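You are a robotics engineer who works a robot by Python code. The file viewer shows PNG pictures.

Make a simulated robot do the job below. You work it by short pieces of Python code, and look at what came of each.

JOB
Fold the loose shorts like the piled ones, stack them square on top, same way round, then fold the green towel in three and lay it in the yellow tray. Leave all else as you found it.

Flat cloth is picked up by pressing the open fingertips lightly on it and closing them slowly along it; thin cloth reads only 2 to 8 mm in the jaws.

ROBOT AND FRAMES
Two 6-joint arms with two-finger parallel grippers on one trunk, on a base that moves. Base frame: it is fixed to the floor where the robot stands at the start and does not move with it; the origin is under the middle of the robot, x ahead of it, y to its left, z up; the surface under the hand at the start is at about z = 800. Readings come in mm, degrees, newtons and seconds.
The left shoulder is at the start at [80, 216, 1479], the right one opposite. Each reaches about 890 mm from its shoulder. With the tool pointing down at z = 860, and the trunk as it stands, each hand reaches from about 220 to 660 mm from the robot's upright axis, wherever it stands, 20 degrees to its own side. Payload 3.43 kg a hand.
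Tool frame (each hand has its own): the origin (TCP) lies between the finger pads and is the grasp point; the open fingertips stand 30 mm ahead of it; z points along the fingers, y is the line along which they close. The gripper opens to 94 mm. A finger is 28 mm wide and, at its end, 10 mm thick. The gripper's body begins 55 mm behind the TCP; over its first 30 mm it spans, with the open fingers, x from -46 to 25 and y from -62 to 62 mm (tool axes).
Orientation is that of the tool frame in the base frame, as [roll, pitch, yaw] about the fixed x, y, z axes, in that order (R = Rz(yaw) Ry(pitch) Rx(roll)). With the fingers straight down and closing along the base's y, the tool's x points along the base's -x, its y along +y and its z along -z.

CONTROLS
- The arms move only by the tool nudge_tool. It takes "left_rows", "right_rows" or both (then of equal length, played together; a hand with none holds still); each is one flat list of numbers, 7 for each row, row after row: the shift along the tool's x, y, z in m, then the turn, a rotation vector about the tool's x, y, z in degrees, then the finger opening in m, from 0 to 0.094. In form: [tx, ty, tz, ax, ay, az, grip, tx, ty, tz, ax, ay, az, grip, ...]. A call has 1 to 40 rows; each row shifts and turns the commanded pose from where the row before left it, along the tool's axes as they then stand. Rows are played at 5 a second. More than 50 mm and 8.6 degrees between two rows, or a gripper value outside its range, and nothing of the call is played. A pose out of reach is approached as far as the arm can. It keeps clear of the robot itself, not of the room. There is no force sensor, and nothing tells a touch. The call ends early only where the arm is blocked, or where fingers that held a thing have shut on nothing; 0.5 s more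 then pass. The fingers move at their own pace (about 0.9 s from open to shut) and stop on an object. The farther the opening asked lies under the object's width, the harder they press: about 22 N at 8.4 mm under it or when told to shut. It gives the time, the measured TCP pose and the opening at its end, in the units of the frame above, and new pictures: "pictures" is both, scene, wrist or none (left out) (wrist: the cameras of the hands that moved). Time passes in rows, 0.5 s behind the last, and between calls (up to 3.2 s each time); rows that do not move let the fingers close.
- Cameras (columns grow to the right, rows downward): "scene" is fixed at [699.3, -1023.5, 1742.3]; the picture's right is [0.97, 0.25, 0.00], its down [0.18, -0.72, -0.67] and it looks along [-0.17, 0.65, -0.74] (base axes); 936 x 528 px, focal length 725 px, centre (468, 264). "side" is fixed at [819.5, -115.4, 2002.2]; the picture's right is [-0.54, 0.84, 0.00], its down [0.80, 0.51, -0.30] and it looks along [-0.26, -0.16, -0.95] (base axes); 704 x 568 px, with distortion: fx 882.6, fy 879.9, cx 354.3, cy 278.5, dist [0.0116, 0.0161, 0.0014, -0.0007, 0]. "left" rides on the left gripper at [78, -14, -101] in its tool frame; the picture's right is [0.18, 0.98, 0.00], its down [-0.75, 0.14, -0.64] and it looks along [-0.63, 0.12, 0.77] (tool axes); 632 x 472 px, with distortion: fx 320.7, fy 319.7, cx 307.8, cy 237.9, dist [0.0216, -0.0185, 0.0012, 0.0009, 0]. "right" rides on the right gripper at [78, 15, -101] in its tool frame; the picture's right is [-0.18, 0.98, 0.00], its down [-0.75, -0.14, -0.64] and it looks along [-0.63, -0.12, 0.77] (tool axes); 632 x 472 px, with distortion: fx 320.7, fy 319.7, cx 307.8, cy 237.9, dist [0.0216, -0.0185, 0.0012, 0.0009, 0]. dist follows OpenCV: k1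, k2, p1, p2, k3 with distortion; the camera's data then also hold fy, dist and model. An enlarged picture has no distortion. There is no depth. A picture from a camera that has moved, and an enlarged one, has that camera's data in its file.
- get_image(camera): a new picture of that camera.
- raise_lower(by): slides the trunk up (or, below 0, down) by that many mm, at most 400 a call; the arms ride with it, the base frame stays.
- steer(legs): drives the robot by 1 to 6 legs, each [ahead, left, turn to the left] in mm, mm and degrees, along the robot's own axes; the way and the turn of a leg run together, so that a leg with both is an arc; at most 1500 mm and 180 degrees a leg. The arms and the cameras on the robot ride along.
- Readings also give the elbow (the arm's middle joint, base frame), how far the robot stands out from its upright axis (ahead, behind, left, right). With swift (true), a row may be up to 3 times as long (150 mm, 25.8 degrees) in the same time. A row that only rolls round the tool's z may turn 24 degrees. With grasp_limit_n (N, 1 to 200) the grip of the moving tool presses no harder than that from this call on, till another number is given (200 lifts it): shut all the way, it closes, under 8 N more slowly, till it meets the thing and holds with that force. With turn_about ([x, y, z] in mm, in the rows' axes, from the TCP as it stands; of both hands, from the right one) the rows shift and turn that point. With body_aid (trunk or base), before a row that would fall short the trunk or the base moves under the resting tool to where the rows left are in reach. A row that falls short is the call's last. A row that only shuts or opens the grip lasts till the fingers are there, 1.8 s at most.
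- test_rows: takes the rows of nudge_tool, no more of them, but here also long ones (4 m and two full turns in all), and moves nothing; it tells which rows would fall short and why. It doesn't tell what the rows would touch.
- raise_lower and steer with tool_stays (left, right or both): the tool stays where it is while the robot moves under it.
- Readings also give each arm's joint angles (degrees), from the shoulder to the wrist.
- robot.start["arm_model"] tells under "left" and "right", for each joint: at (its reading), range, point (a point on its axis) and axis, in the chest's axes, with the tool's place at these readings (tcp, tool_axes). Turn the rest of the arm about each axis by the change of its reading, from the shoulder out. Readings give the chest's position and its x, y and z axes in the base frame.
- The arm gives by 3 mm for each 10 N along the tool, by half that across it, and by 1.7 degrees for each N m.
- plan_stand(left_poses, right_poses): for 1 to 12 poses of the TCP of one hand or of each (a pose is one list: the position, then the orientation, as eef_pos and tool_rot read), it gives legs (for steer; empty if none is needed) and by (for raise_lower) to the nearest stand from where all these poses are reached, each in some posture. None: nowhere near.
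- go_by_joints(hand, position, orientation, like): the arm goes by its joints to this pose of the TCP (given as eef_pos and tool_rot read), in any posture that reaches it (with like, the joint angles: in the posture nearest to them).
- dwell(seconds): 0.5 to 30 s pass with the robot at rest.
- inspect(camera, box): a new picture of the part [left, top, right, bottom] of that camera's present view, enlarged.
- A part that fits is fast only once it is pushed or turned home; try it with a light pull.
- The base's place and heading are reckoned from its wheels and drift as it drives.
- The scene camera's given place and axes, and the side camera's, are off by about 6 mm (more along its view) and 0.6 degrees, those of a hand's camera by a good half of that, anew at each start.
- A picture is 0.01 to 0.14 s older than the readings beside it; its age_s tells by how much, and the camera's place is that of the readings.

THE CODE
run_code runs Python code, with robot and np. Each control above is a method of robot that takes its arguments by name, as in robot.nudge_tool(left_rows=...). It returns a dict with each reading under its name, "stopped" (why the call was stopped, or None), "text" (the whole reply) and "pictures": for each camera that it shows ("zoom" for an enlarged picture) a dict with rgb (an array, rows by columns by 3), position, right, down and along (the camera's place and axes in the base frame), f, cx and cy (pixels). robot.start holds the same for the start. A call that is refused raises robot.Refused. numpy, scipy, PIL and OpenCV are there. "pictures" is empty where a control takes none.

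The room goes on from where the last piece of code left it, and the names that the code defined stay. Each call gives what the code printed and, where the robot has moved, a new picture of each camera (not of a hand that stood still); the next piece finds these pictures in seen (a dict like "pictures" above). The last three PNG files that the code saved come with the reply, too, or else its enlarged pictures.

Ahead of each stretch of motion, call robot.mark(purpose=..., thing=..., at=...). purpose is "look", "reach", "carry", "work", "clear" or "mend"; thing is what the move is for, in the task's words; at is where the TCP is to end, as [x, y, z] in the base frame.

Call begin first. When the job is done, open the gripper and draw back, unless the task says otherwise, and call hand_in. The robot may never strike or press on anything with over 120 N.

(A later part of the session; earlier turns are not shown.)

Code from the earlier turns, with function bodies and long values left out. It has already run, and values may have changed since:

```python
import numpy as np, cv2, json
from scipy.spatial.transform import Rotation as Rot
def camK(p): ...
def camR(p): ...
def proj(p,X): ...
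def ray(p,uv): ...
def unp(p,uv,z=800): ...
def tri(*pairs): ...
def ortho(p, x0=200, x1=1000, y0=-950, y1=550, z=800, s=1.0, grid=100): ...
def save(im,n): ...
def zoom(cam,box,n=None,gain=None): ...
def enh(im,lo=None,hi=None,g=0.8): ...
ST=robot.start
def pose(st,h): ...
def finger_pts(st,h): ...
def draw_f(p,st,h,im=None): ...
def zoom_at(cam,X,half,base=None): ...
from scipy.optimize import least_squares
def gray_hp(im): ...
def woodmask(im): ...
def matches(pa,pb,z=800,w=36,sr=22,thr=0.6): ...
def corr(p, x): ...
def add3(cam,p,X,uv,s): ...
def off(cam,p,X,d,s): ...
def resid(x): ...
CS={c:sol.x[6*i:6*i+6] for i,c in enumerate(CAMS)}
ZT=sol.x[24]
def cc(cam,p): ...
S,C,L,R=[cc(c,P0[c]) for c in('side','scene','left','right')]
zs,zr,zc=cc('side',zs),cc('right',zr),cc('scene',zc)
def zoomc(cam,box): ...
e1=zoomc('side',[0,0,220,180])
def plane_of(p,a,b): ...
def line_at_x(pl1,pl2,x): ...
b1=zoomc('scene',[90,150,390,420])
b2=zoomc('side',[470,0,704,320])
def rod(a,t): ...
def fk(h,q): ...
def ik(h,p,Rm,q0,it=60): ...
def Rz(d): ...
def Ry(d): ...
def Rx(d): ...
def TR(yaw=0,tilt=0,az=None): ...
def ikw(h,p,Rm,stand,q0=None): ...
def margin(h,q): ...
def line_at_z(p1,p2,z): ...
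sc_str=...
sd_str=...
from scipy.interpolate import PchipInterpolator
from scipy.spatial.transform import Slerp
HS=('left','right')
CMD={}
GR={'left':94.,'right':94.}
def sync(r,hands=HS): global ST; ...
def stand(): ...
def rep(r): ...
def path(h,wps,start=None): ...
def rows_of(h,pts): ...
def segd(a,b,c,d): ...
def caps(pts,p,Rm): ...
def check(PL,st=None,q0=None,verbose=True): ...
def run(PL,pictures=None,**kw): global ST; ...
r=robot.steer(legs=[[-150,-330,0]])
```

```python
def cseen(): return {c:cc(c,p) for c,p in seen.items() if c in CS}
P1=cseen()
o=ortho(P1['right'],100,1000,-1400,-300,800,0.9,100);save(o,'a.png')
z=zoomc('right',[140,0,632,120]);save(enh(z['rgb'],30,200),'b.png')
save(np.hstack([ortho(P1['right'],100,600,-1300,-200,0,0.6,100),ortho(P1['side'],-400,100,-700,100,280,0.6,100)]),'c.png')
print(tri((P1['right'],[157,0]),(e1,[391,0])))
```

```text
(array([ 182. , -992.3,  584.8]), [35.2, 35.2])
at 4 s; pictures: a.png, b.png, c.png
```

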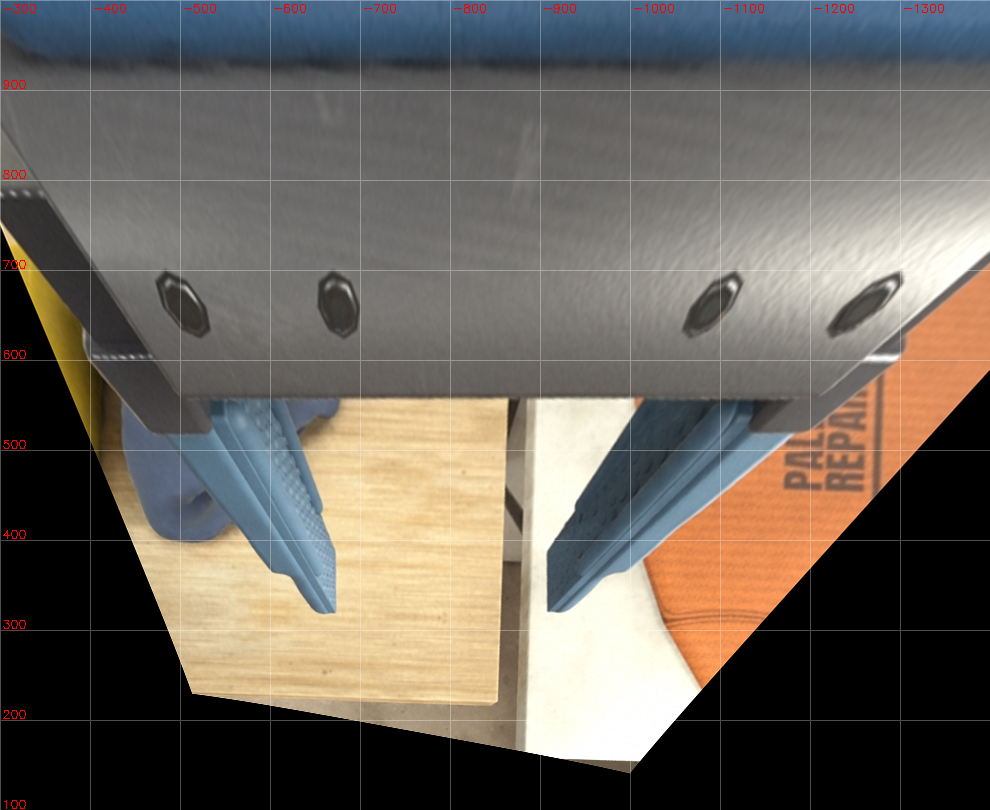

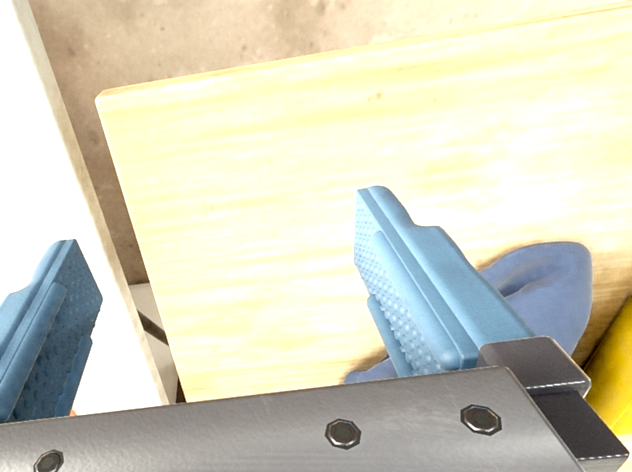

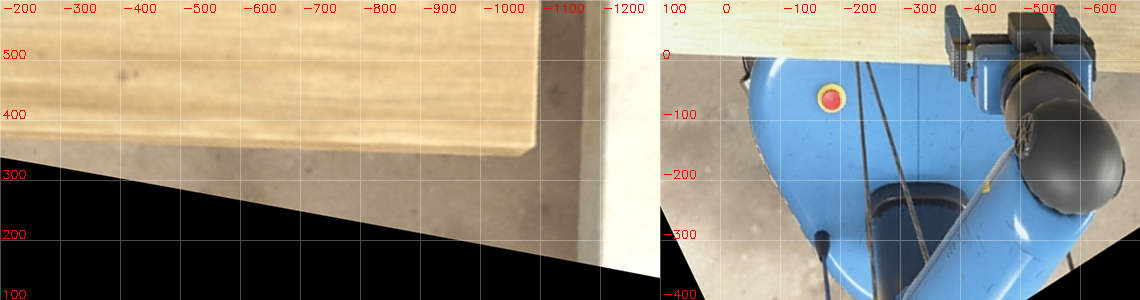

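```python
def leg_to(x,y,hd,frm=None):
    x0,y0,h0=(frm or stand())[:3];th=hd-h0;t=np.radians(th)
    d=Rz(-h0-th/2)@np.array([x-x0,y-y0,0.]);k=1 if abs(t)<1e-4 else (t/2)/np.sin(t/2)
    return [float(d[0]*k),float(d[1]*k),float(th)]
check({'left':[([400,-455,870],TR(90),0)],'right':[([598,-462,830],TR(90),0)]},(70,-620,15,1400))
robot.mark(purpose='reach',thing='loose shorts',at=[490,-470,830])
r=robot.steer(legs=[leg_to(70,-620,15)]);sync(r);rep(r)
r=robot.raise_lower(by=-80);sync(r);rep(r)
```

```text
left {'err': 0.0, 'mar': 11.3, 'low': 980.9, 'dq': 0.0, 'step': 0.0, 'rot': 0.0, 'at': 0.0, 'ext': 109.8} [-27.0, -6.0, 0.0, 110.0, 0.0, -104.0, 102.0]
right {'err': 0.0, 'mar': 30.9, 'low': 1049.6, 'dq': 0.0, 'step': 0.0, 'rot': 0.0, 'at': 0.0, 'ext': 54.1} [-26.0, 30.0, 0.0, 54.0, 0.0, -84.0, -49.0]
arm-arm clearance 40 at row 0
t 5.7 stopped None base [72.2, -613.7, 15.2] chest [70.6, -616.9, 1479.3]
  left [581.6, -470.2, 1032.7] [179.7, -0.1, -164.8] gap 93.8 q [-24.8, 25.1, 0.0, 84.6, -0.1, -109.8, 24.9] cmd err [0. 0. 0.]
  right [563.7, -942.3, 1009.0] [179.8, -0.2, -164.9] gap 93.8 q [36.2, 7.0, 0.0, 106.4, 0.0, -113.5, -36.2] cmd err [0. 0. 0.]
t 7.3 stopped None base [71.8, -613.4, 15.2] chest [66.3, -612.9, 1399.1]
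  left [578.9, -467.9, 954.5] [179.9, 0.0, -164.8] gap 93.8 q [-24.9, 25.1, 0.0, 84.6, -0.1, -109.8, 24.9] cmd err [0. 0. 0.]
  right [560.7, -940.1, 931.5] [180.0, 0.0, -164.9] gap 93.8 q [36.3, 7.0, 0.0, 106.5, 0.0, -113.5, -36.3] cmd err [0. 0. 0.]
at 7 s; pictures: scene, right, left, side
```

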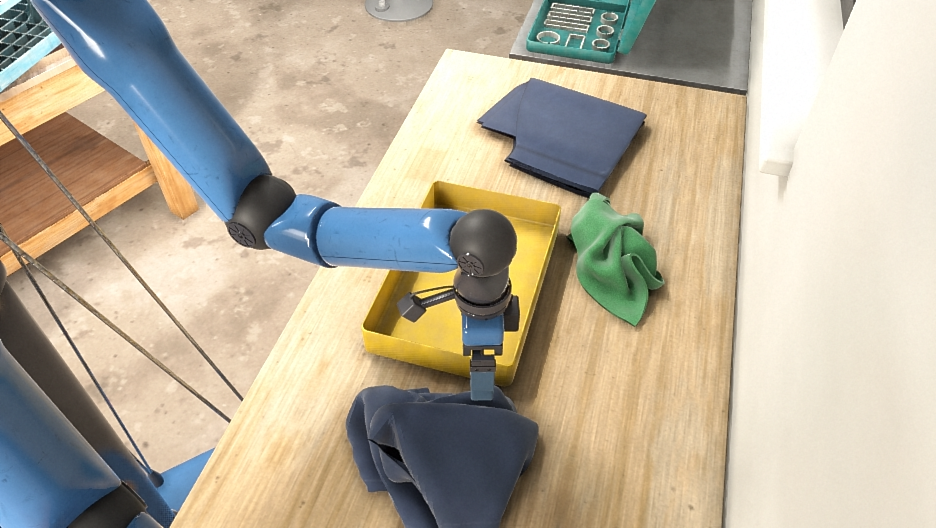

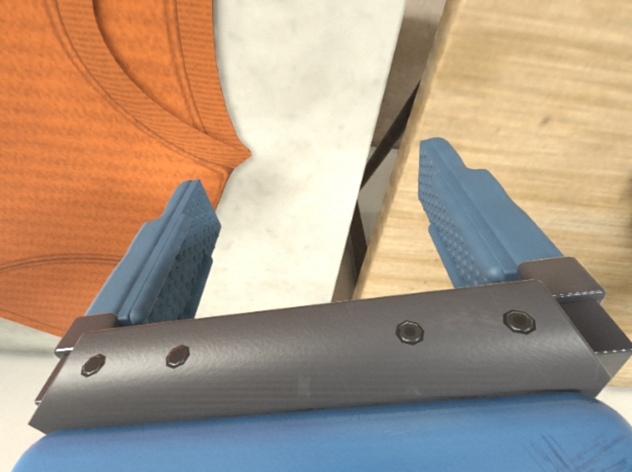

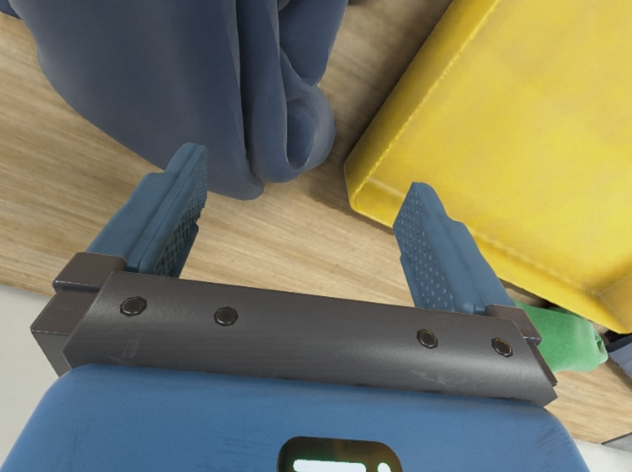

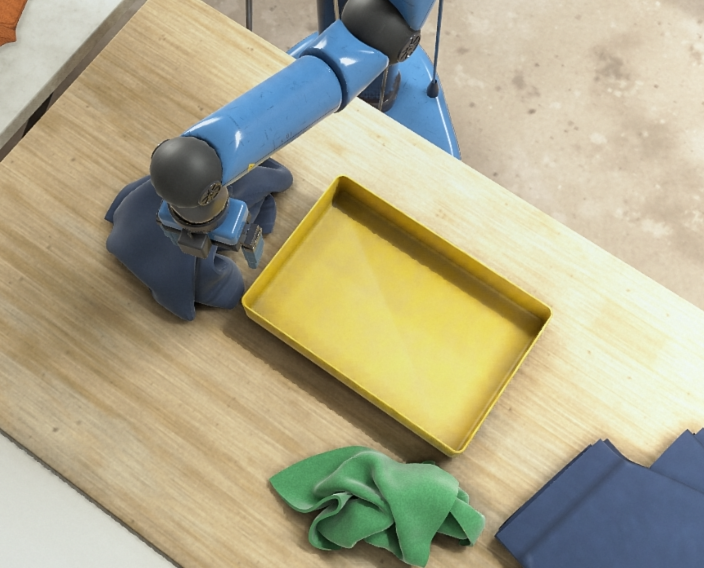

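```python
DR=np.zeros(3)  # world = Rz(DR[2]) @ told + DR[:2]
def Wm(D=None):
    D=DR if D is None else D
    return Rz(D[2]),np.array([D[0],D[1],0.])
def pose(st,h):
    W,d=Wm();return W@np.array(st[h+'_eef_pos'],float)+d, W@Rot.from_euler('xyz',st[h+'_tool_rot'],degrees=True).as_matrix()
def stand():
    W,d=Wm();c=W@np.array(ST['chest position'])+d;ax=W@np.array(ST['chest axes'][0]);return (c[0],c[1],np.degrees(np.arctan2(ax[1],ax[0])),c[2])
def cc(cam,p,D=None):
    q=corr(p,CS[cam])
    if cam in HS:
        W,d=Wm(D);q['position']=W@q['position']+d
        for k in('right','down','along'): q[k]=W@q[k]
    return q
def told(p):
    W,d=Wm();return [round(float(v)) for v in W.T@(np.array(p,float)-d)]
def rep(r):
    print('t',r['time_s'],'stopped',r['stopped'],'stand',np.round(stand(),1))
    for h in HS:
        p,Rm=pose(r,h);print(' ',h,p.round(1),r[h+'_tool_rot'],'gap',r[h+'_finger_gap'],'q',r[h+'_joint angles'],'err',(p-CMD[h][0]).round(1))
def grab(cams=('scene','side','left','right')): return {c:robot.get_image(camera=c)['pictures'][c] for c in cams}
def set_drift(D):
    global DR
    W0,d0=Wm();DR=np.array(D,float);W1,d1=Wm()
    for h in HS: CMD[h]=(W1@W0.T@(CMD[h][0]-d0)+d1,W1@W0.T@CMD[h][1])
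def est_drift(raw,apply=True,w=24,thr=0.8,refs=None):
    prs=[]
    for h in HS:
        if h not in raw: continue
        ph=cc(h,raw[h])
        for ref in (refs or (S,C)):
            for m in matches(ph,ref,ZT,w=w,sr=24,thr=thr):
                dist=np.linalg.norm(m[2]-ph['position'])
                if dist<2.2*(ph['position'][2]-800): prs.append((m[2][:2],m[3][:2],h))
    if len(prs)<2: print('too few matches',len(prs));return
    A=np.array([p[0] for p in prs]);B=np.array([p[1] for p in prs]);c=A.mean(0)
    f=lambda x:np.r_[(x[:2]+np.radians(x[2])*np.c_[-(A-c)[:,1],(A-c)[:,0]]-B).ravel(),x[2]/0.4]
    s=least_squares(f,np.r_[np.median(B,0),0],loss='cauchy',f_scale=0.8);x=s.x
    print('matches',len(prs),'centre',c.round(0),'shift',x.round(2),'median resid',np.median(np.abs(f(x))).round(2),{h:np.median([p[1] for p in prs if p[2]==h],0).round(1) for h in set(p[2] for p in prs)})
    if apply:
        Rr=Rz(x[2])[:2,:2];set_drift(np.r_[Rr@(DR[:2]-c)+c+x[:2],DR[2]+x[2]]);print('DR',DR.round(2))
raw=dict(seen);est_drift(raw)
P2=cseen()
save(np.hstack([ortho(P2['right'],400,950,-1150,-650,800,1.2,50),ortho(P2['left'],400,950,-750,-250,800,1.2,50)]),'a.png')
a=plane_of(e1,[391,0],[0,437]);b=plane_of(P2['right'],[406,0],[333,298]);print(line_at_x(a,b,520),line_at_x(a,b,620))
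```

```text
matches 42 centre [ 705. -465.] shift [ 1.98 -7.62  0.01] median resid 0.19 {'right': array([ 2.4, -8.8]), 'left': array([ 1.9, -7.5])}
DR [ 1.91 -7.72  0.01]
[ 520. -899.  797.] [ 620. -901.  798.]
at 7 s; pictures: a.png
```

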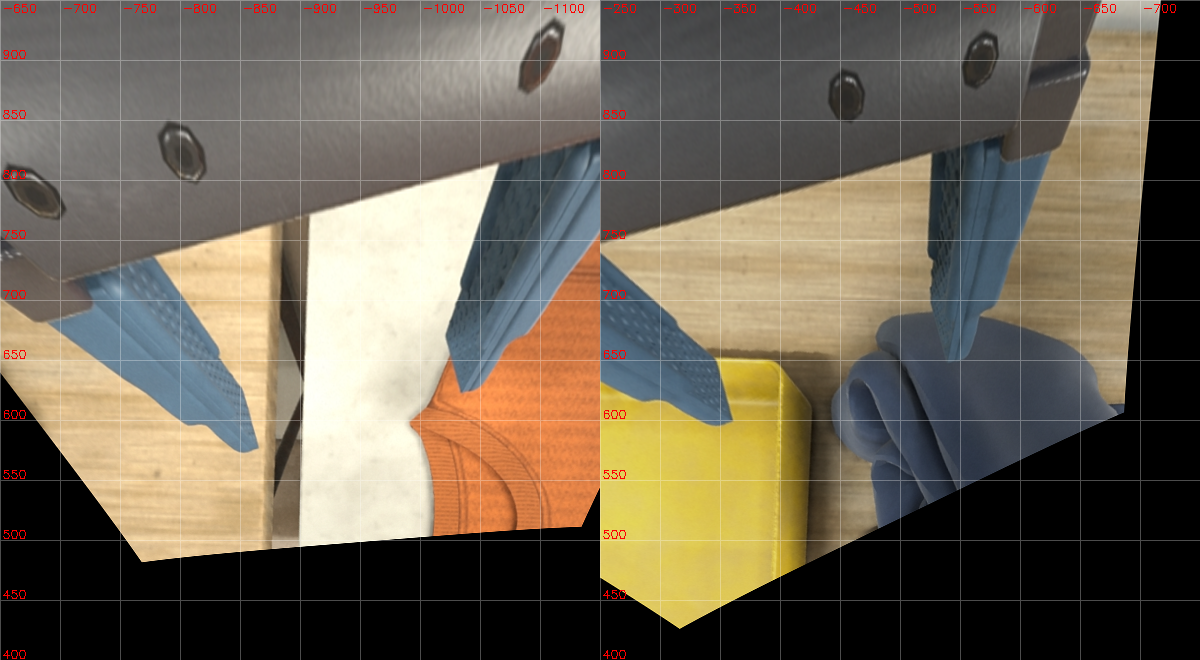

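```python
PL={'left':path('left',[(12,[487,-466,905],TR(90),66)]),
    'right':path('right',[(6,[640,-790,965],TR(52),None),(12,[660,-600,975],TR(90),84)])}
res,cl,q=check(PL)
robot.mark(purpose='reach',thing='loose shorts, waist corners',at=told([487,-469,830]))
if cl[0]>15: run(PL)
```

```text
left {'err': 0.2, 'mar': 5.1, 'low': 991.7, 'dq': 9.4, 'step': 13.2, 'rot': 9.3, 'at': 3.0, 'ext': 84.9} [-26.0, 9.0, 0.0, 99.0, 0.0, -108.0, 101.0]
right {'err': 9.0, 'mar': 0.0, 'low': 989.8, 'dq': 5.1, 'step': 42.0, 'rot': 8.3, 'at': 5.0, 'ext': 85.9} [-9.0, 27.0, 0.0, 86.0, 0.0, -113.0, -66.0]
arm-arm clearance 83 at row 11
Traceback (most recent call last):
  File "code24", line 6, in <module>
    if cl[0]>15: run(PL)
                 ~~~^^^^
  File "code19", line 64, in run
    r=robot.nudge_tool(**args,**kw);ST=r
Refused: row 5 steps farther than a row can; nothing moved
at 7 s; pictures: scene, side
```

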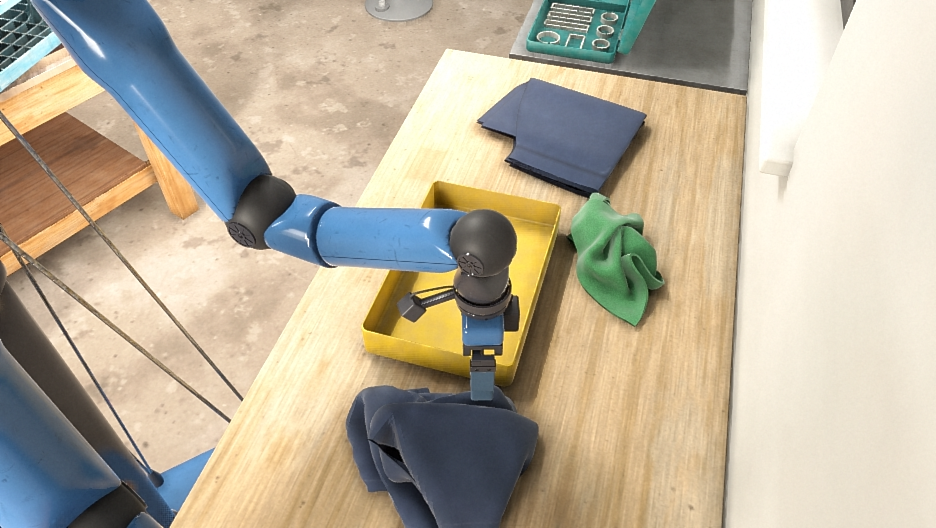

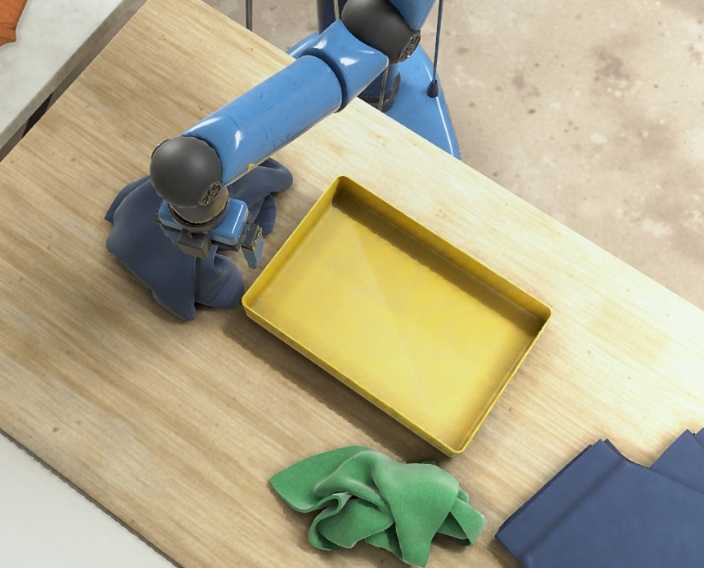

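```python
def go(PL,mincl=8,maxerr=4,**kw):
    res,cl,q=check(PL)
    ok=cl[0]>mincl and all(r['err']<maxerr and r['step']<49.5 and r['rot']<8.55 for r in res.values())
    if not ok: print('NOT RUN');return None
    return run(PL,**kw)
PL={'left':path('left',[(14,[487,-466,905],TR(90),66)]),
    'right':path('right',[(7,[640,-790,940],TR(52),89),(14,[665,-600,950],TR(90),84)])}
go(PL);
```

```text
left {'err': 0.2, 'mar': 5.1, 'low': 991.7, 'dq': 8.1, 'step': 11.3, 'rot': 8.0, 'at': 6.0, 'ext': 84.8} [-26.0, 9.0, 0.0, 99.0, 0.0, -108.0, 101.0]
right {'err': 0.1, 'mar': 1.6, 'low': 989.5, 'dq': 4.4, 'step': 36.5, 'rot': 7.2, 'at': 13.0, 'ext': 81.7} [-9.0, 26.0, 0.0, 82.0, 0.0, -108.0, -66.0]
arm-arm clearance 84 at row 13
t 10.7 stopped None stand [  68.3 -620.7   15.1 1399.1]
  left [ 486.5 -465.8  904.5] [-179.8, 0.0, -90.0] gap 64.9 q [-25.7, 8.5, 0.0, 99.6, 0.0, -107.9, 100.6] err [-0.5  0.2 -0.5]
  right [ 665.  -600.   949.7] [180.0, -0.1, -90.2] gap 85.0 q [-9.1, 26.4, 0.0, 81.7, -0.1, -108.1, -65.6] err [-0.  -0.  -0.3]
at 11 s; pictures: scene, right, left, side
```

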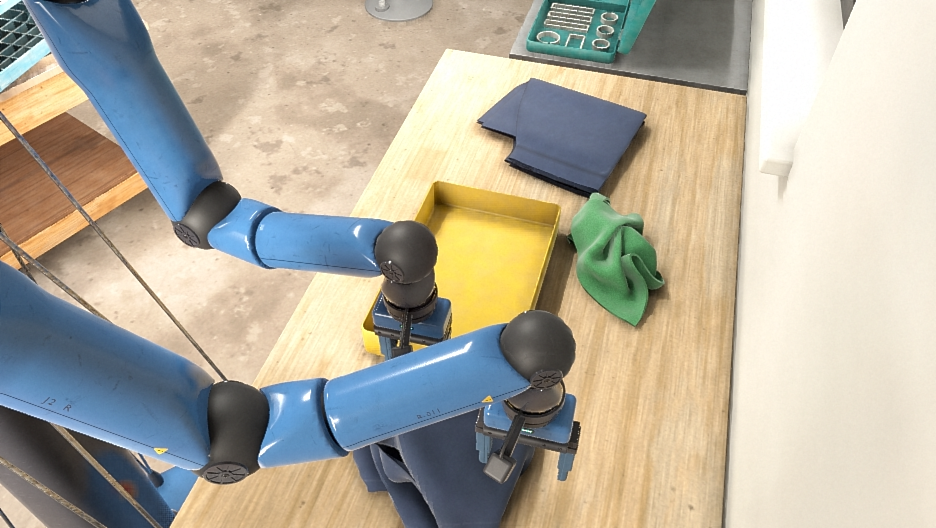

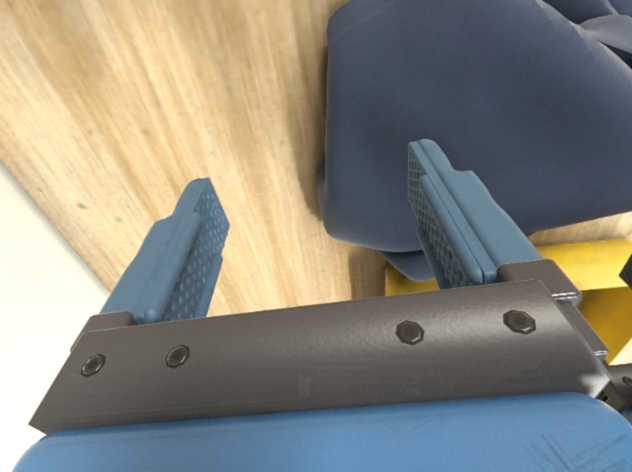

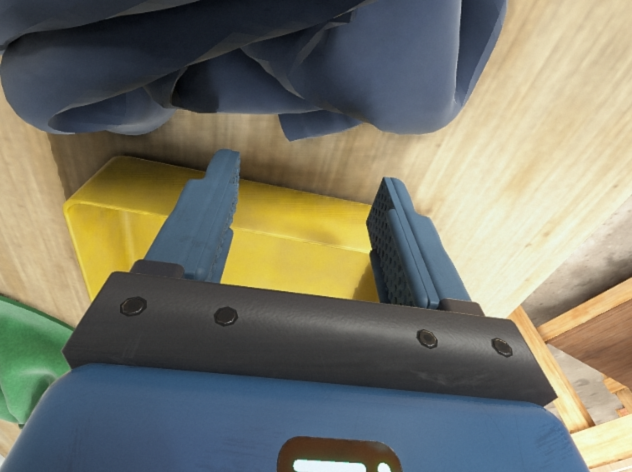

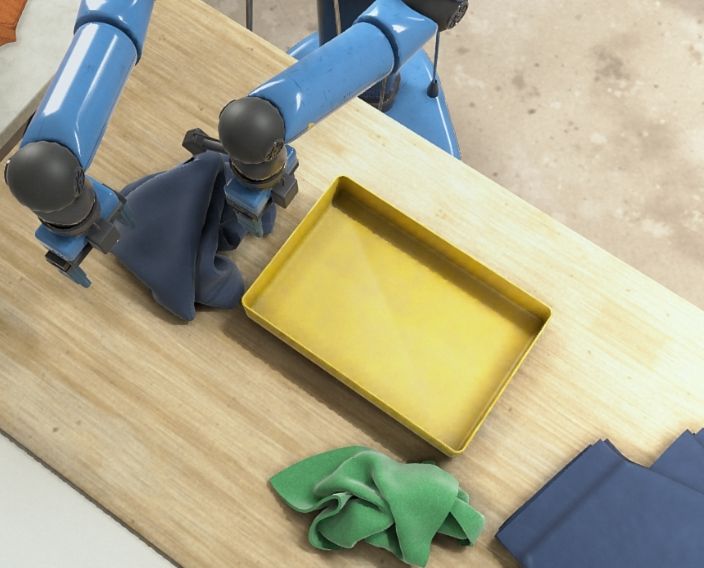

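```python
zl=zoomc('left',[150,30,450,200])
def foot(p,pos,Rm,g,im=None,col=(255,0,0)):
    im=p['rgb'].copy() if im is None else im
    for s in(-1,1):
        X=[np.array(pos)+Rm@np.array([x,s*y,30]) for x,y in[(-14,g/2),(14,g/2),(14,g/2+10),(-14,g/2+10)]]
        cv2.polylines(im,[np.int32(proj(p,X)*16)],True,col,1,cv2.LINE_AA,4)
    return im
im=enh(zl['rgb'],10,190);foot(zl,[487,-470,830],TR(90),66,im)
for X in([496.4,-460.6,810.3],[554.3,-480.9,847.8],[448.6,-489.7,817.4]): cv2.circle(im,tuple(np.int32(proj(zl,X)[0])),3,(0,255,0),1)
save(im,'a.png')
save(np.hstack([enh(ortho(p,420,620,-540,-420,z,3,20),0,200) for p,z in((zl,840),(zs,840),(zr,840))]),'b.png')
```

```text
at 11 s; pictures: a.png, b.png
```

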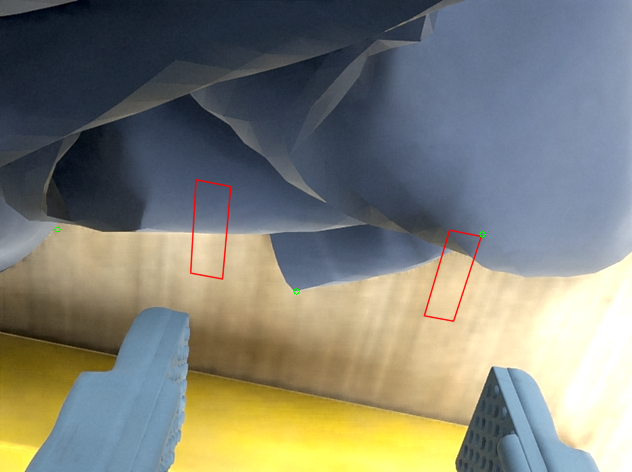

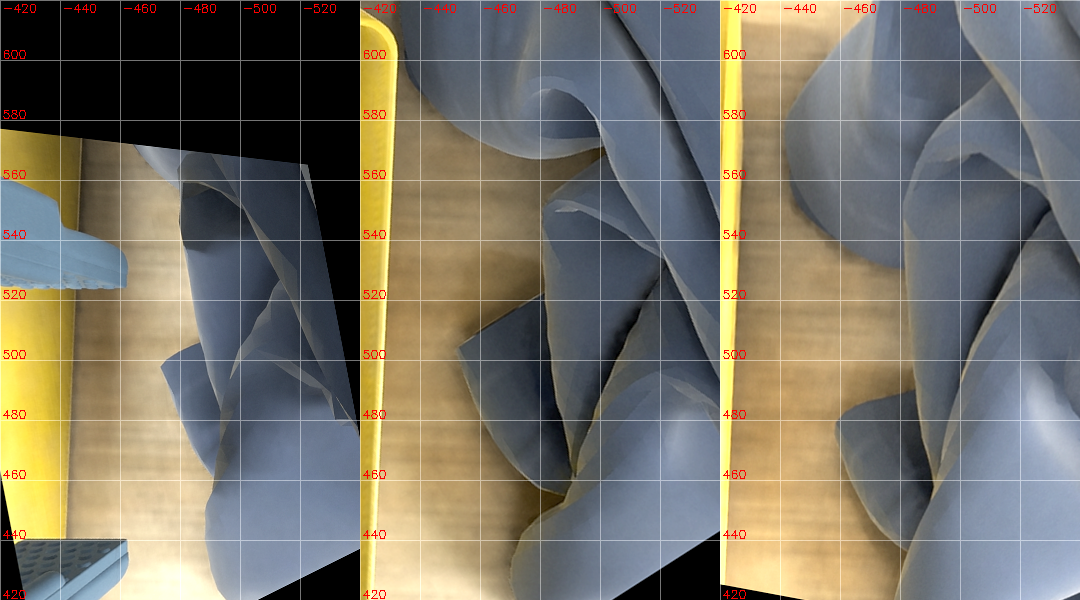

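```python
def closing(p,Rm,g0,step=9):
    gs=[g for g in np.arange(g0-step,12.9,-step)]+[0,0,0]
    return [(np.array(p,float),Rm,g) for g in gs]
pA=[486,-471,829.3];RA=TR(98)
PL={'left':path('left',[(4,[486,-467,852],RA,66),(7,pA,None,None)])+closing(pA,RA,66)}
go(PL);
```

```text
left {'err': 0.2, 'mar': 8.1, 'low': 989.9, 'dq': 3.1, 'step': 17.6, 'rot': 2.7, 'at': 4.0, 'ext': 87.0} [-26.0, 8.0, 0.0, 87.0, 0.0, -95.0, 109.0]
right {'err': 0.0, 'mar': 6.9, 'low': 1036.4, 'dq': 0.0, 'step': 0.0, 'rot': 0.0, 'at': 0.0, 'ext': 81.6} [-9.0, 26.0, 0.0, 82.0, 0.0, -108.0, -66.0]
arm-arm clearance 82 at row 1
t 15.9 stopped None stand [  67.5 -621.    15.1 1399.1]
  left [ 485.9 -471.4  831.9] [180.0, -0.3, -82.0] gap 9.9 q [-26.3, 7.7, 0.0, 87.5, 0.3, -95.1, 109.2] err [-0.1 -0.4  2.6]
  right [ 664.4 -599.3  949.7] [-179.9, -0.1, -90.2] gap 85.0 q [-9.2, 26.5, 0.0, 81.6, -0.1, -108.1, -65.5] err [-0.6  0.7 -0.3]
at 16 s; pictures: scene, left, side
```

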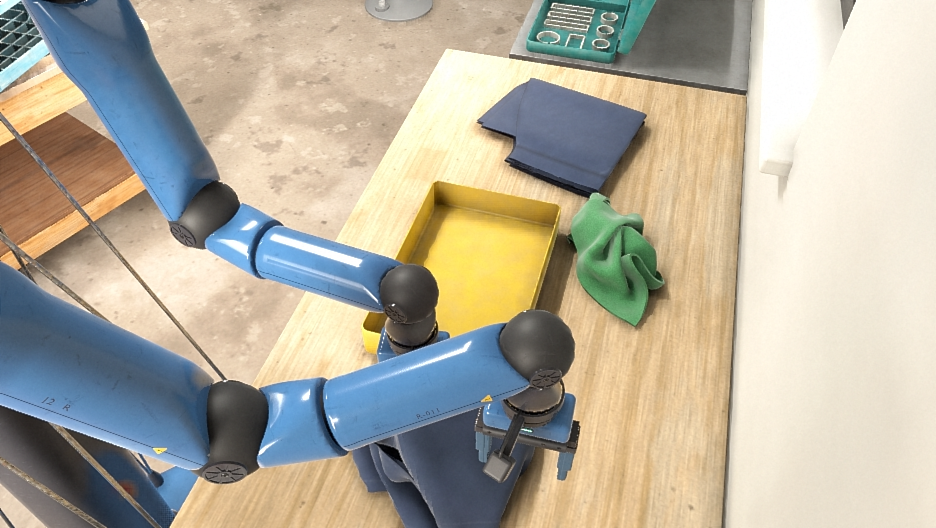

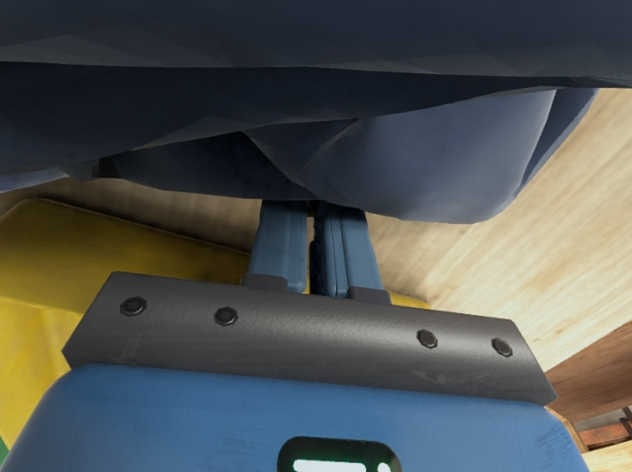

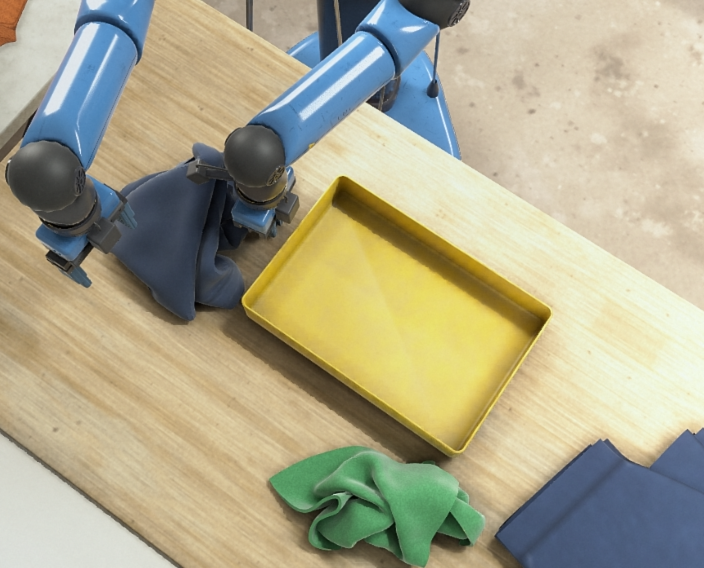

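```python
pB=[600,-463,829.5]
for p,t,az in[([486,-471,850],25,-30),([470,-465,865],20,-40),([470,-465,865],25,-40),([455,-462,870],20,-40),([440,-460,870],15,-40)]:
    print(p,t,az);check({'left':[(p,TR(98,t,az),0)],'right':[(pB,TR(90),0)]})
```

```text
[486, -471, 850] 25 -30
left {'err': 0.0, 'mar': 41.1, 'low': 980.0, 'dq': 0.0, 'step': 0.0, 'rot': 0.0, 'at': 0.0, 'ext': 101.8} [-21.0, -5.0, 0.0, 102.0, 10.0, -74.0, 103.0]
right {'err': 0.1, 'mar': 31.3, 'low': 1051.1, 'dq': 0.0, 'step': 0.0, 'rot': 0.0, 'at': 0.0, 'ext': 53.1} [-26.0, 31.0, 0.0, 53.0, 0.0, -84.0, -49.0]
arm-arm clearance -3 at row 0
[470, -465, 865] 20 -40
left {'err': 0.0, 'mar': 30.8, 'low': 980.1, 'dq': 0.0, 'step': 0.0, 'rot': 0.0, 'at': 0.0, 'ext': 104.9} [-20.0, -4.0, 0.0, 105.0, 11.0, -84.0, 103.0]
right {'err': 0.1, 'mar': 31.3, 'low': 1051.1, 'dq': 0.0, 'step': 0.0, 'rot': 0.0, 'at': 0.0, 'ext': 53.1} [-26.0, 31.0, 0.0, 53.0, 0.0, -84.0, -49.0]
arm-arm clearance 9 at row 0
[470, -465, 865] 25 -40
left {'err': 0.0, 'mar': 35.6, 'low': 980.0, 'dq': 0.0, 'step': 0.0, 'rot': 0.0, 'at': 0.0, 'ext': 105.8} [-18.0, -6.0, 0.0, 106.0, 15.0, -79.0, 101.0]
right {'err': 0.1, 'mar': 31.3, 'low': 1051.1, 'dq': 0.0, 'step': 0.0, 'rot': 0.0, 'at': 0.0, 'ext': 53.1} [-26.0, 31.0, 0.0, 53.0, 0.0, -84.0, -49.0]
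arm-arm clearance 15 at row 0
[455, -462, 870] 20 -40
left {'err': 0.0, 'mar': 29.8, 'low': 980.0, 'dq': 0.0, 'step': 0.0, 'rot': 0.0, 'at': 0.0, 'ext': 108.1} [-20.0, -7.0, 0.0, 108.0, 11.0, -85.0, 103.0]
right {'err': 0.1, 'mar': 31.3, 'low': 1051.1, 'dq': 0.0, 'step': 0.0, 'rot': 0.0, 'at': 0.0, 'ext': 53.1} [-26.0, 31.0, 0.0, 53.0, 0.0, -84.0, -49.0]
arm-arm clearance 25 at row 0
[440, -460, 870] 15 -40
left {'err': 0.0, 'mar': 25.0, 'low': 980.0, 'dq': 0.0, 'step': 0.0, 'rot': 0.0, 'at': 0.0, 'ext': 109.2} [-21.0, -7.0, 0.0, 109.0, 8.0, -90.0, 105.0]
right {'err': 0.1, 'mar': 31.3, 'low': 1051.1, 'dq': 0.0, 'step': 0.0, 'rot': 0.0, 'at': 0.0, 'ext': 53.1} [-26.0, 31.0, 0.0, 53.0, 0.0, -84.0, -49.0]
arm-arm clearance 31 at row 0
at 16 s; pictures: none, as the robot has not moved
```

```python
PL={'left':path('left',[(3,[478,-466,852],TR(98,5,-40),0),(8,[455,-462,870],TR(98,20,-40),0)]),
    'right':path('right',[(3,[655,-570,948],None,None),(10,[603,-466,925],TR(90),90)])}
robot.mark(purpose='reach',thing='loose shorts, second waist corner',at=told(pB))
go(PL);
zl=zoomc('left',[220,120,420,280]);z2=zoomc('right',[180,20,480,240]);save(np.hstack([enh(zl['rgb'],10,190),enh(z2['rgb'],10,190)]),'a.png')
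z3=zoomc('side',[150,170,330,340]);save(enh(z3['rgb'],10,190),'b.png')
```

```text
left {'err': 0.1, 'mar': 19.6, 'low': 980.0, 'dq': 3.6, 'step': 10.5, 'rot': 3.9, 'at': 7.0, 'ext': 88.6} [-20.0, -7.0, 0.0, 108.0, 11.0, -85.0, 103.0]
right {'err': 0.2, 'mar': 7.1, 'low': 1037.2, 'dq': 2.4, 'step': 22.6, 'rot': 0.0, 'at': 2.0, 'ext': 72.4} [-25.0, 29.0, 0.0, 72.0, 0.0, -102.0, -50.0]
arm-arm clearance 34 at row 9
t 18.6 stopped None stand [  68.4 -620.6   15.1 1399.1]
  left [ 454.8 -461.8  869.4] [-166.4, -14.8, -83.6] gap 8.8 q [-19.7, -6.7, 0.0, 108.2, 11.5, -85.2, 103.5] err [-0.2  0.2 -0.6]
  right [ 603.  -465.1  924.6] [-180.0, -0.1, -90.0] gap 91.1 q [-25.4, 29.3, 0.0, 72.5, 0.0, -101.9, -49.5] err [-0.   0.9 -0.4]
at 19 s; pictures: scene, right, left, side, a.png, b.png
```

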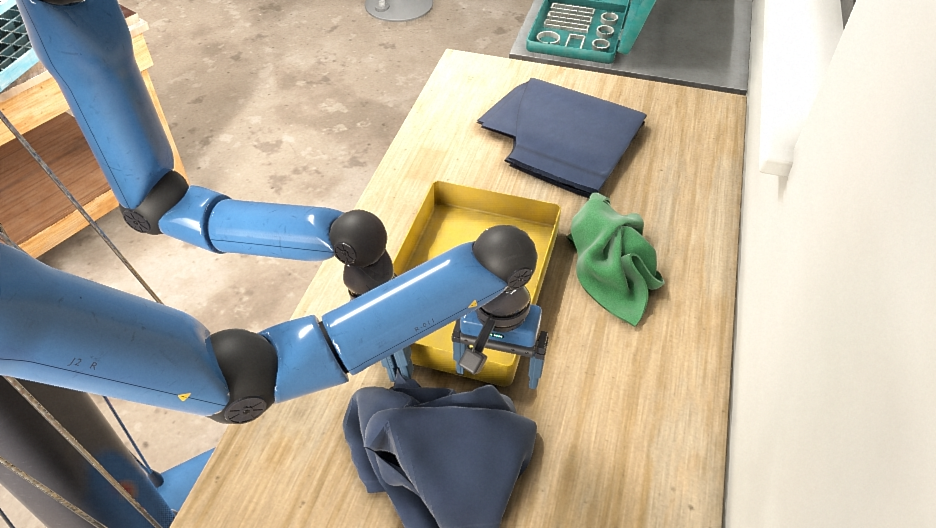

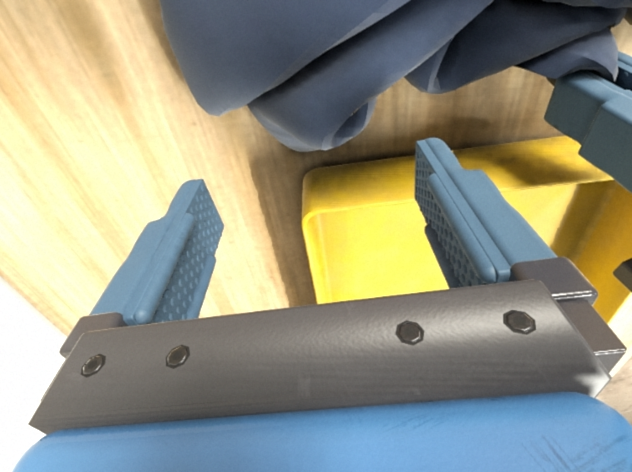

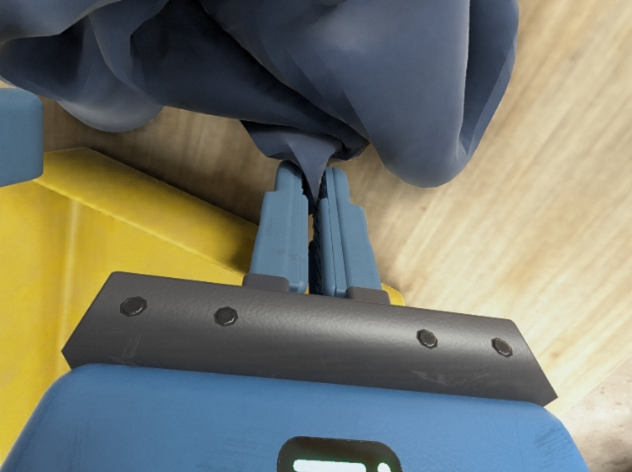

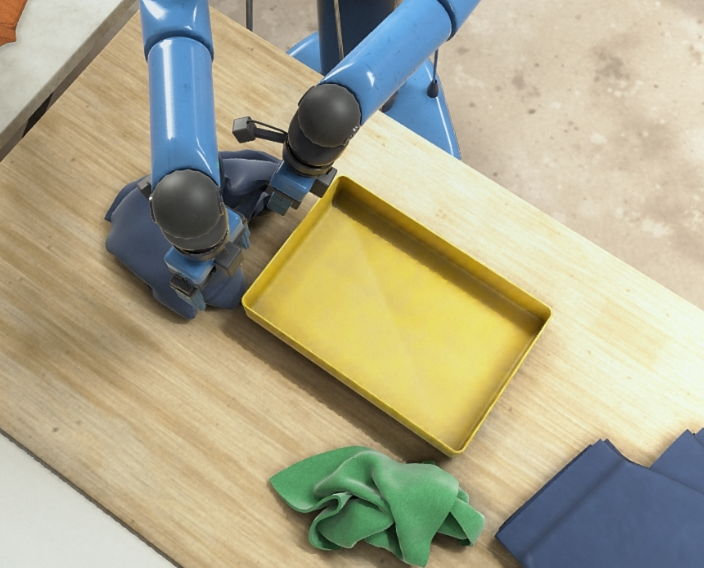

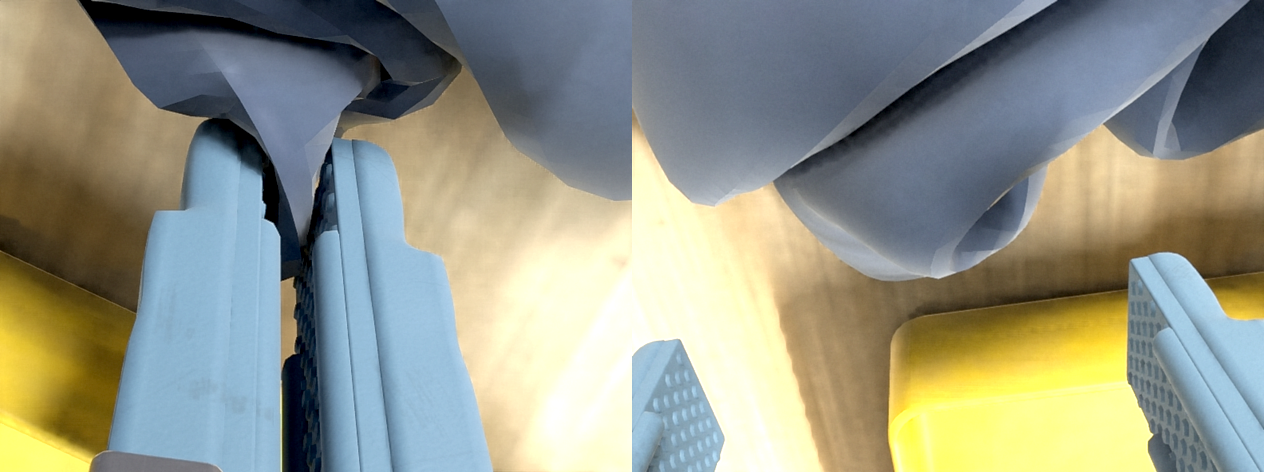

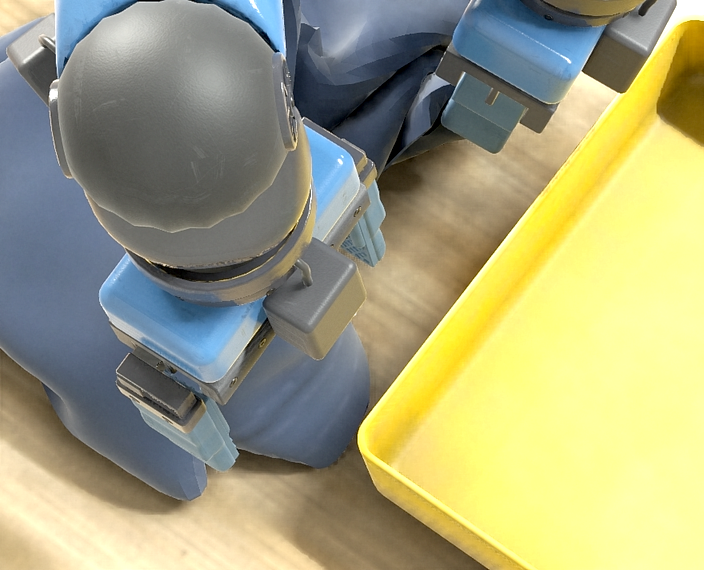

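```python
zb=zoomc('right',[230,60,410,200])
im=enh(zb['rgb'],10,190);foot(zb,[610,-453,830],TR(90),62,im)
for X in([618.8,-443.9,800.6],[595.4,-442.2,824.3],[640,-495,805]): cv2.circle(im,tuple(np.int32(proj(zb,X)[0])),3,(0,255,0),1)
save(im,'a.png')
save(np.hstack([enh(ortho(p,540,680,-520,-400,845,3,20),0,200) for p in (zb,P2['left'],zr,zs)]),'b.png')
save(np.hstack([ortho(p,540,680,-480,-380,858,3,20) for p in (zb,P2['left'],zr,zs)]),'c.png')
```

```text
at 23 s; pictures: a.png, b.png, c.png
```

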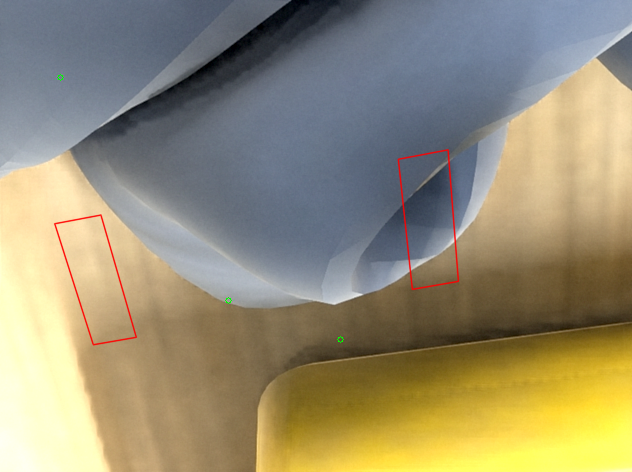

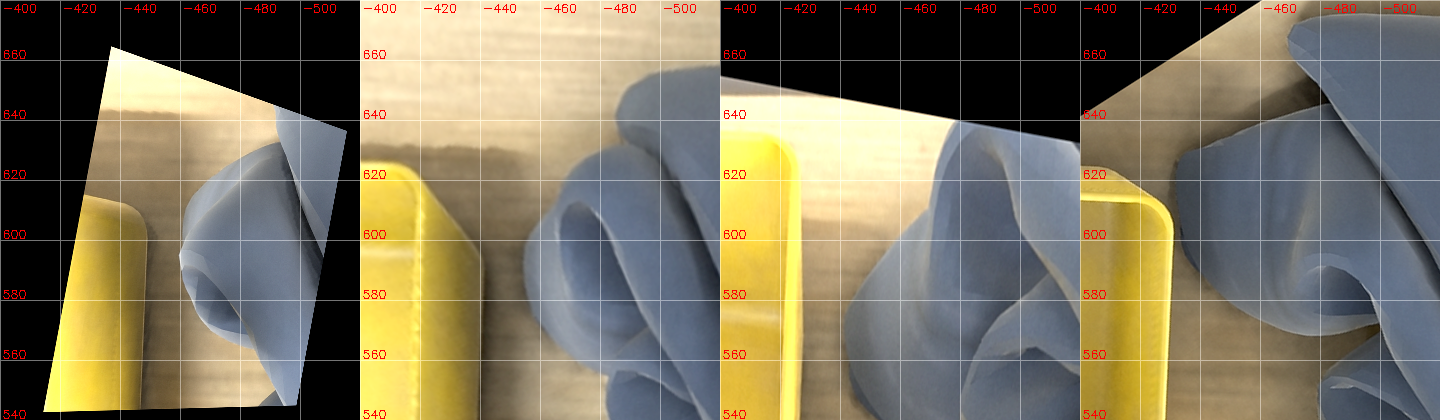

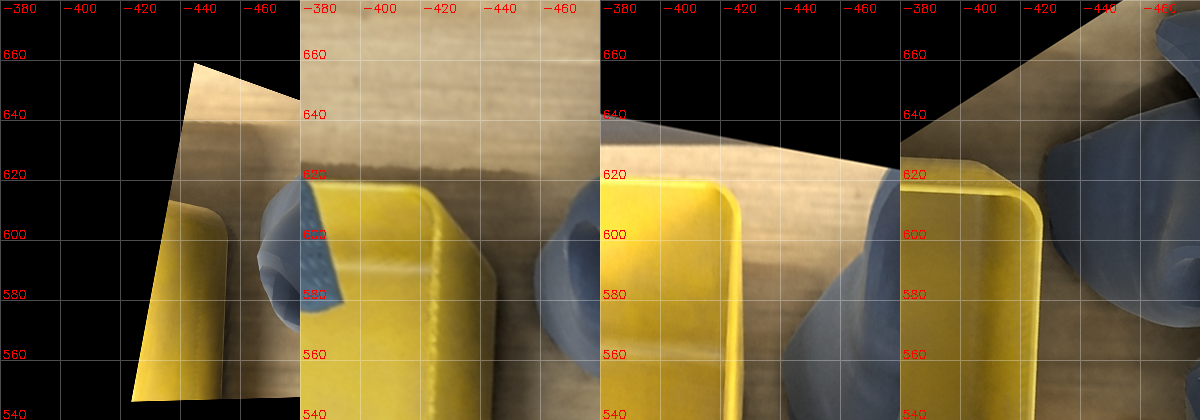

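```python
pB=[607,-456.5,829.8];RB=TR(90)
PL={'right':path('right',[(4,[606,-453,875],RB,64),(9,pB,None,None)])+closing(pB,RB,64)}
go(PL);
z2=zoomc('right',[220,120,420,280]);save(enh(z2['rgb'],10,190),'a.png')
```

```text
left {'err': 0.0, 'mar': 29.8, 'low': 980.0, 'dq': 0.0, 'step': 0.0, 'rot': 0.0, 'at': 0.0, 'ext': 108.3} [-20.0, -7.0, 0.0, 108.0, 11.0, -85.0, 103.0]
right {'err': 0.2, 'mar': 14.3, 'low': 1046.6, 'dq': 4.2, 'step': 17.2, 'rot': 0.0, 'at': 7.0, 'ext': 49.6} [-26.0, 33.0, 0.0, 50.0, 0.0, -82.0, -49.0]
arm-arm clearance 21 at row 3
t 30.9 stopped None stand [  67.3 -620.6   15.1 1399.1]
  left [ 454.1 -461.8  869.7] [-166.4, -14.8, -83.6] gap 8.8 q [-19.7, -6.7, 0.0, 108.2, 11.5, -85.2, 103.5] err [-0.9  0.2 -0.3]
  right [ 606.7 -455.6  832.7] [179.7, -0.3, -90.1] gap 9.5 q [-25.9, 33.0, 0.0, 49.5, 0.0, -82.9, -48.9] err [-0.3  0.9  2.9]
at 31 s; pictures: scene, right, side, a.png
```

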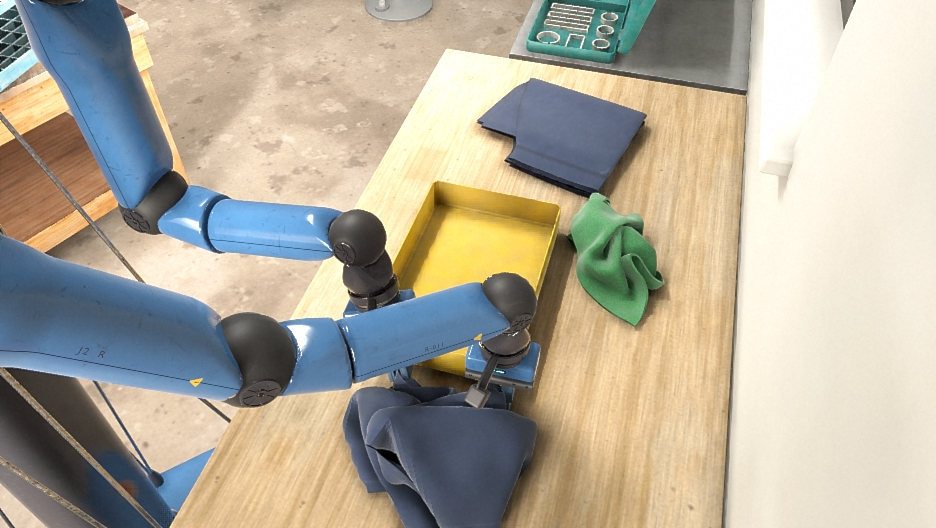

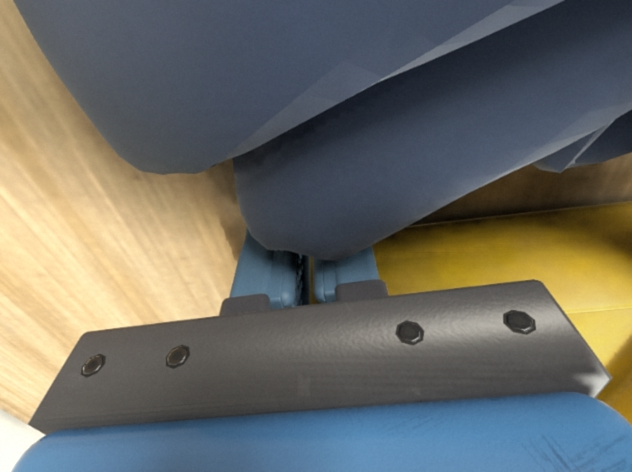

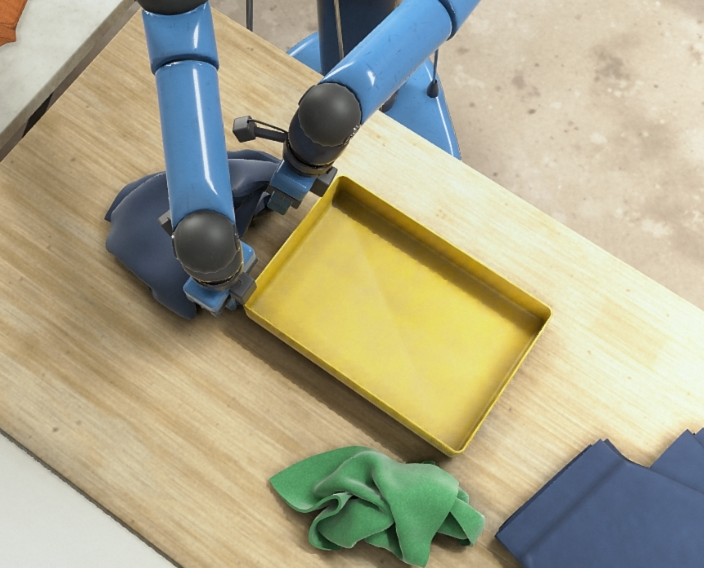

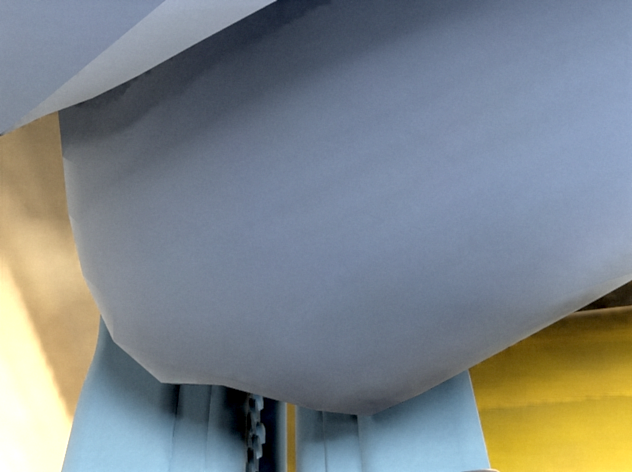

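```python
PL={'left':path('left',[(5,[450,-462,925],TR(92,22,-25),0),(18,[470,-470,1110],TR(45,45,10),0)]),
    'right':path('right',[(5,[622,-470,915],TR(84,8,50),0),(18,[645,-630,1110],TR(45,45,40),0)])}
robot.mark(purpose='work',thing='loose shorts: lift by the waist corners and spread',at=told([645,-630,1110]))
go(PL);
```

```text
left {'err': 0.2, 'mar': 5.7, 'low': 980.0, 'dq': 5.0, 'step': 19.1, 'rot': 6.3, 'at': 1.0, 'ext': 108.9} [-39.0, -1.0, 0.0, 141.0, -23.0, -99.0, 56.0]
right {'err': 0.2, 'mar': 16.6, 'low': 993.9, 'dq': 6.6, 'step': 26.2, 'rot': 5.6, 'at': 16.0, 'ext': 51.7} [1.0, 10.0, 0.0, 127.0, 18.0, -95.0, -22.0]
arm-arm clearance 31 at row 0
t 35.3 stopped None stand [  68.6 -620.5   15.1 1399.1]
  left [ 472.1 -471.  1109.8] [-150.0, 35.5, -125.5] gap 9.9 q [-38.6, -1.5, 0.0, 141.3, -23.2, -98.9, 56.0] err [ 2.1 -1.  -0.2]
  right [ 643.3 -628.1 1109.7] [-175.9, 44.6, -133.3] gap 9.5 q [0.7, 10.0, 0.0, 127.0, 18.4, -95.1, -22.0] err [-1.7  1.9 -0.3]
at 35 s; pictures: scene, right, left, side
```

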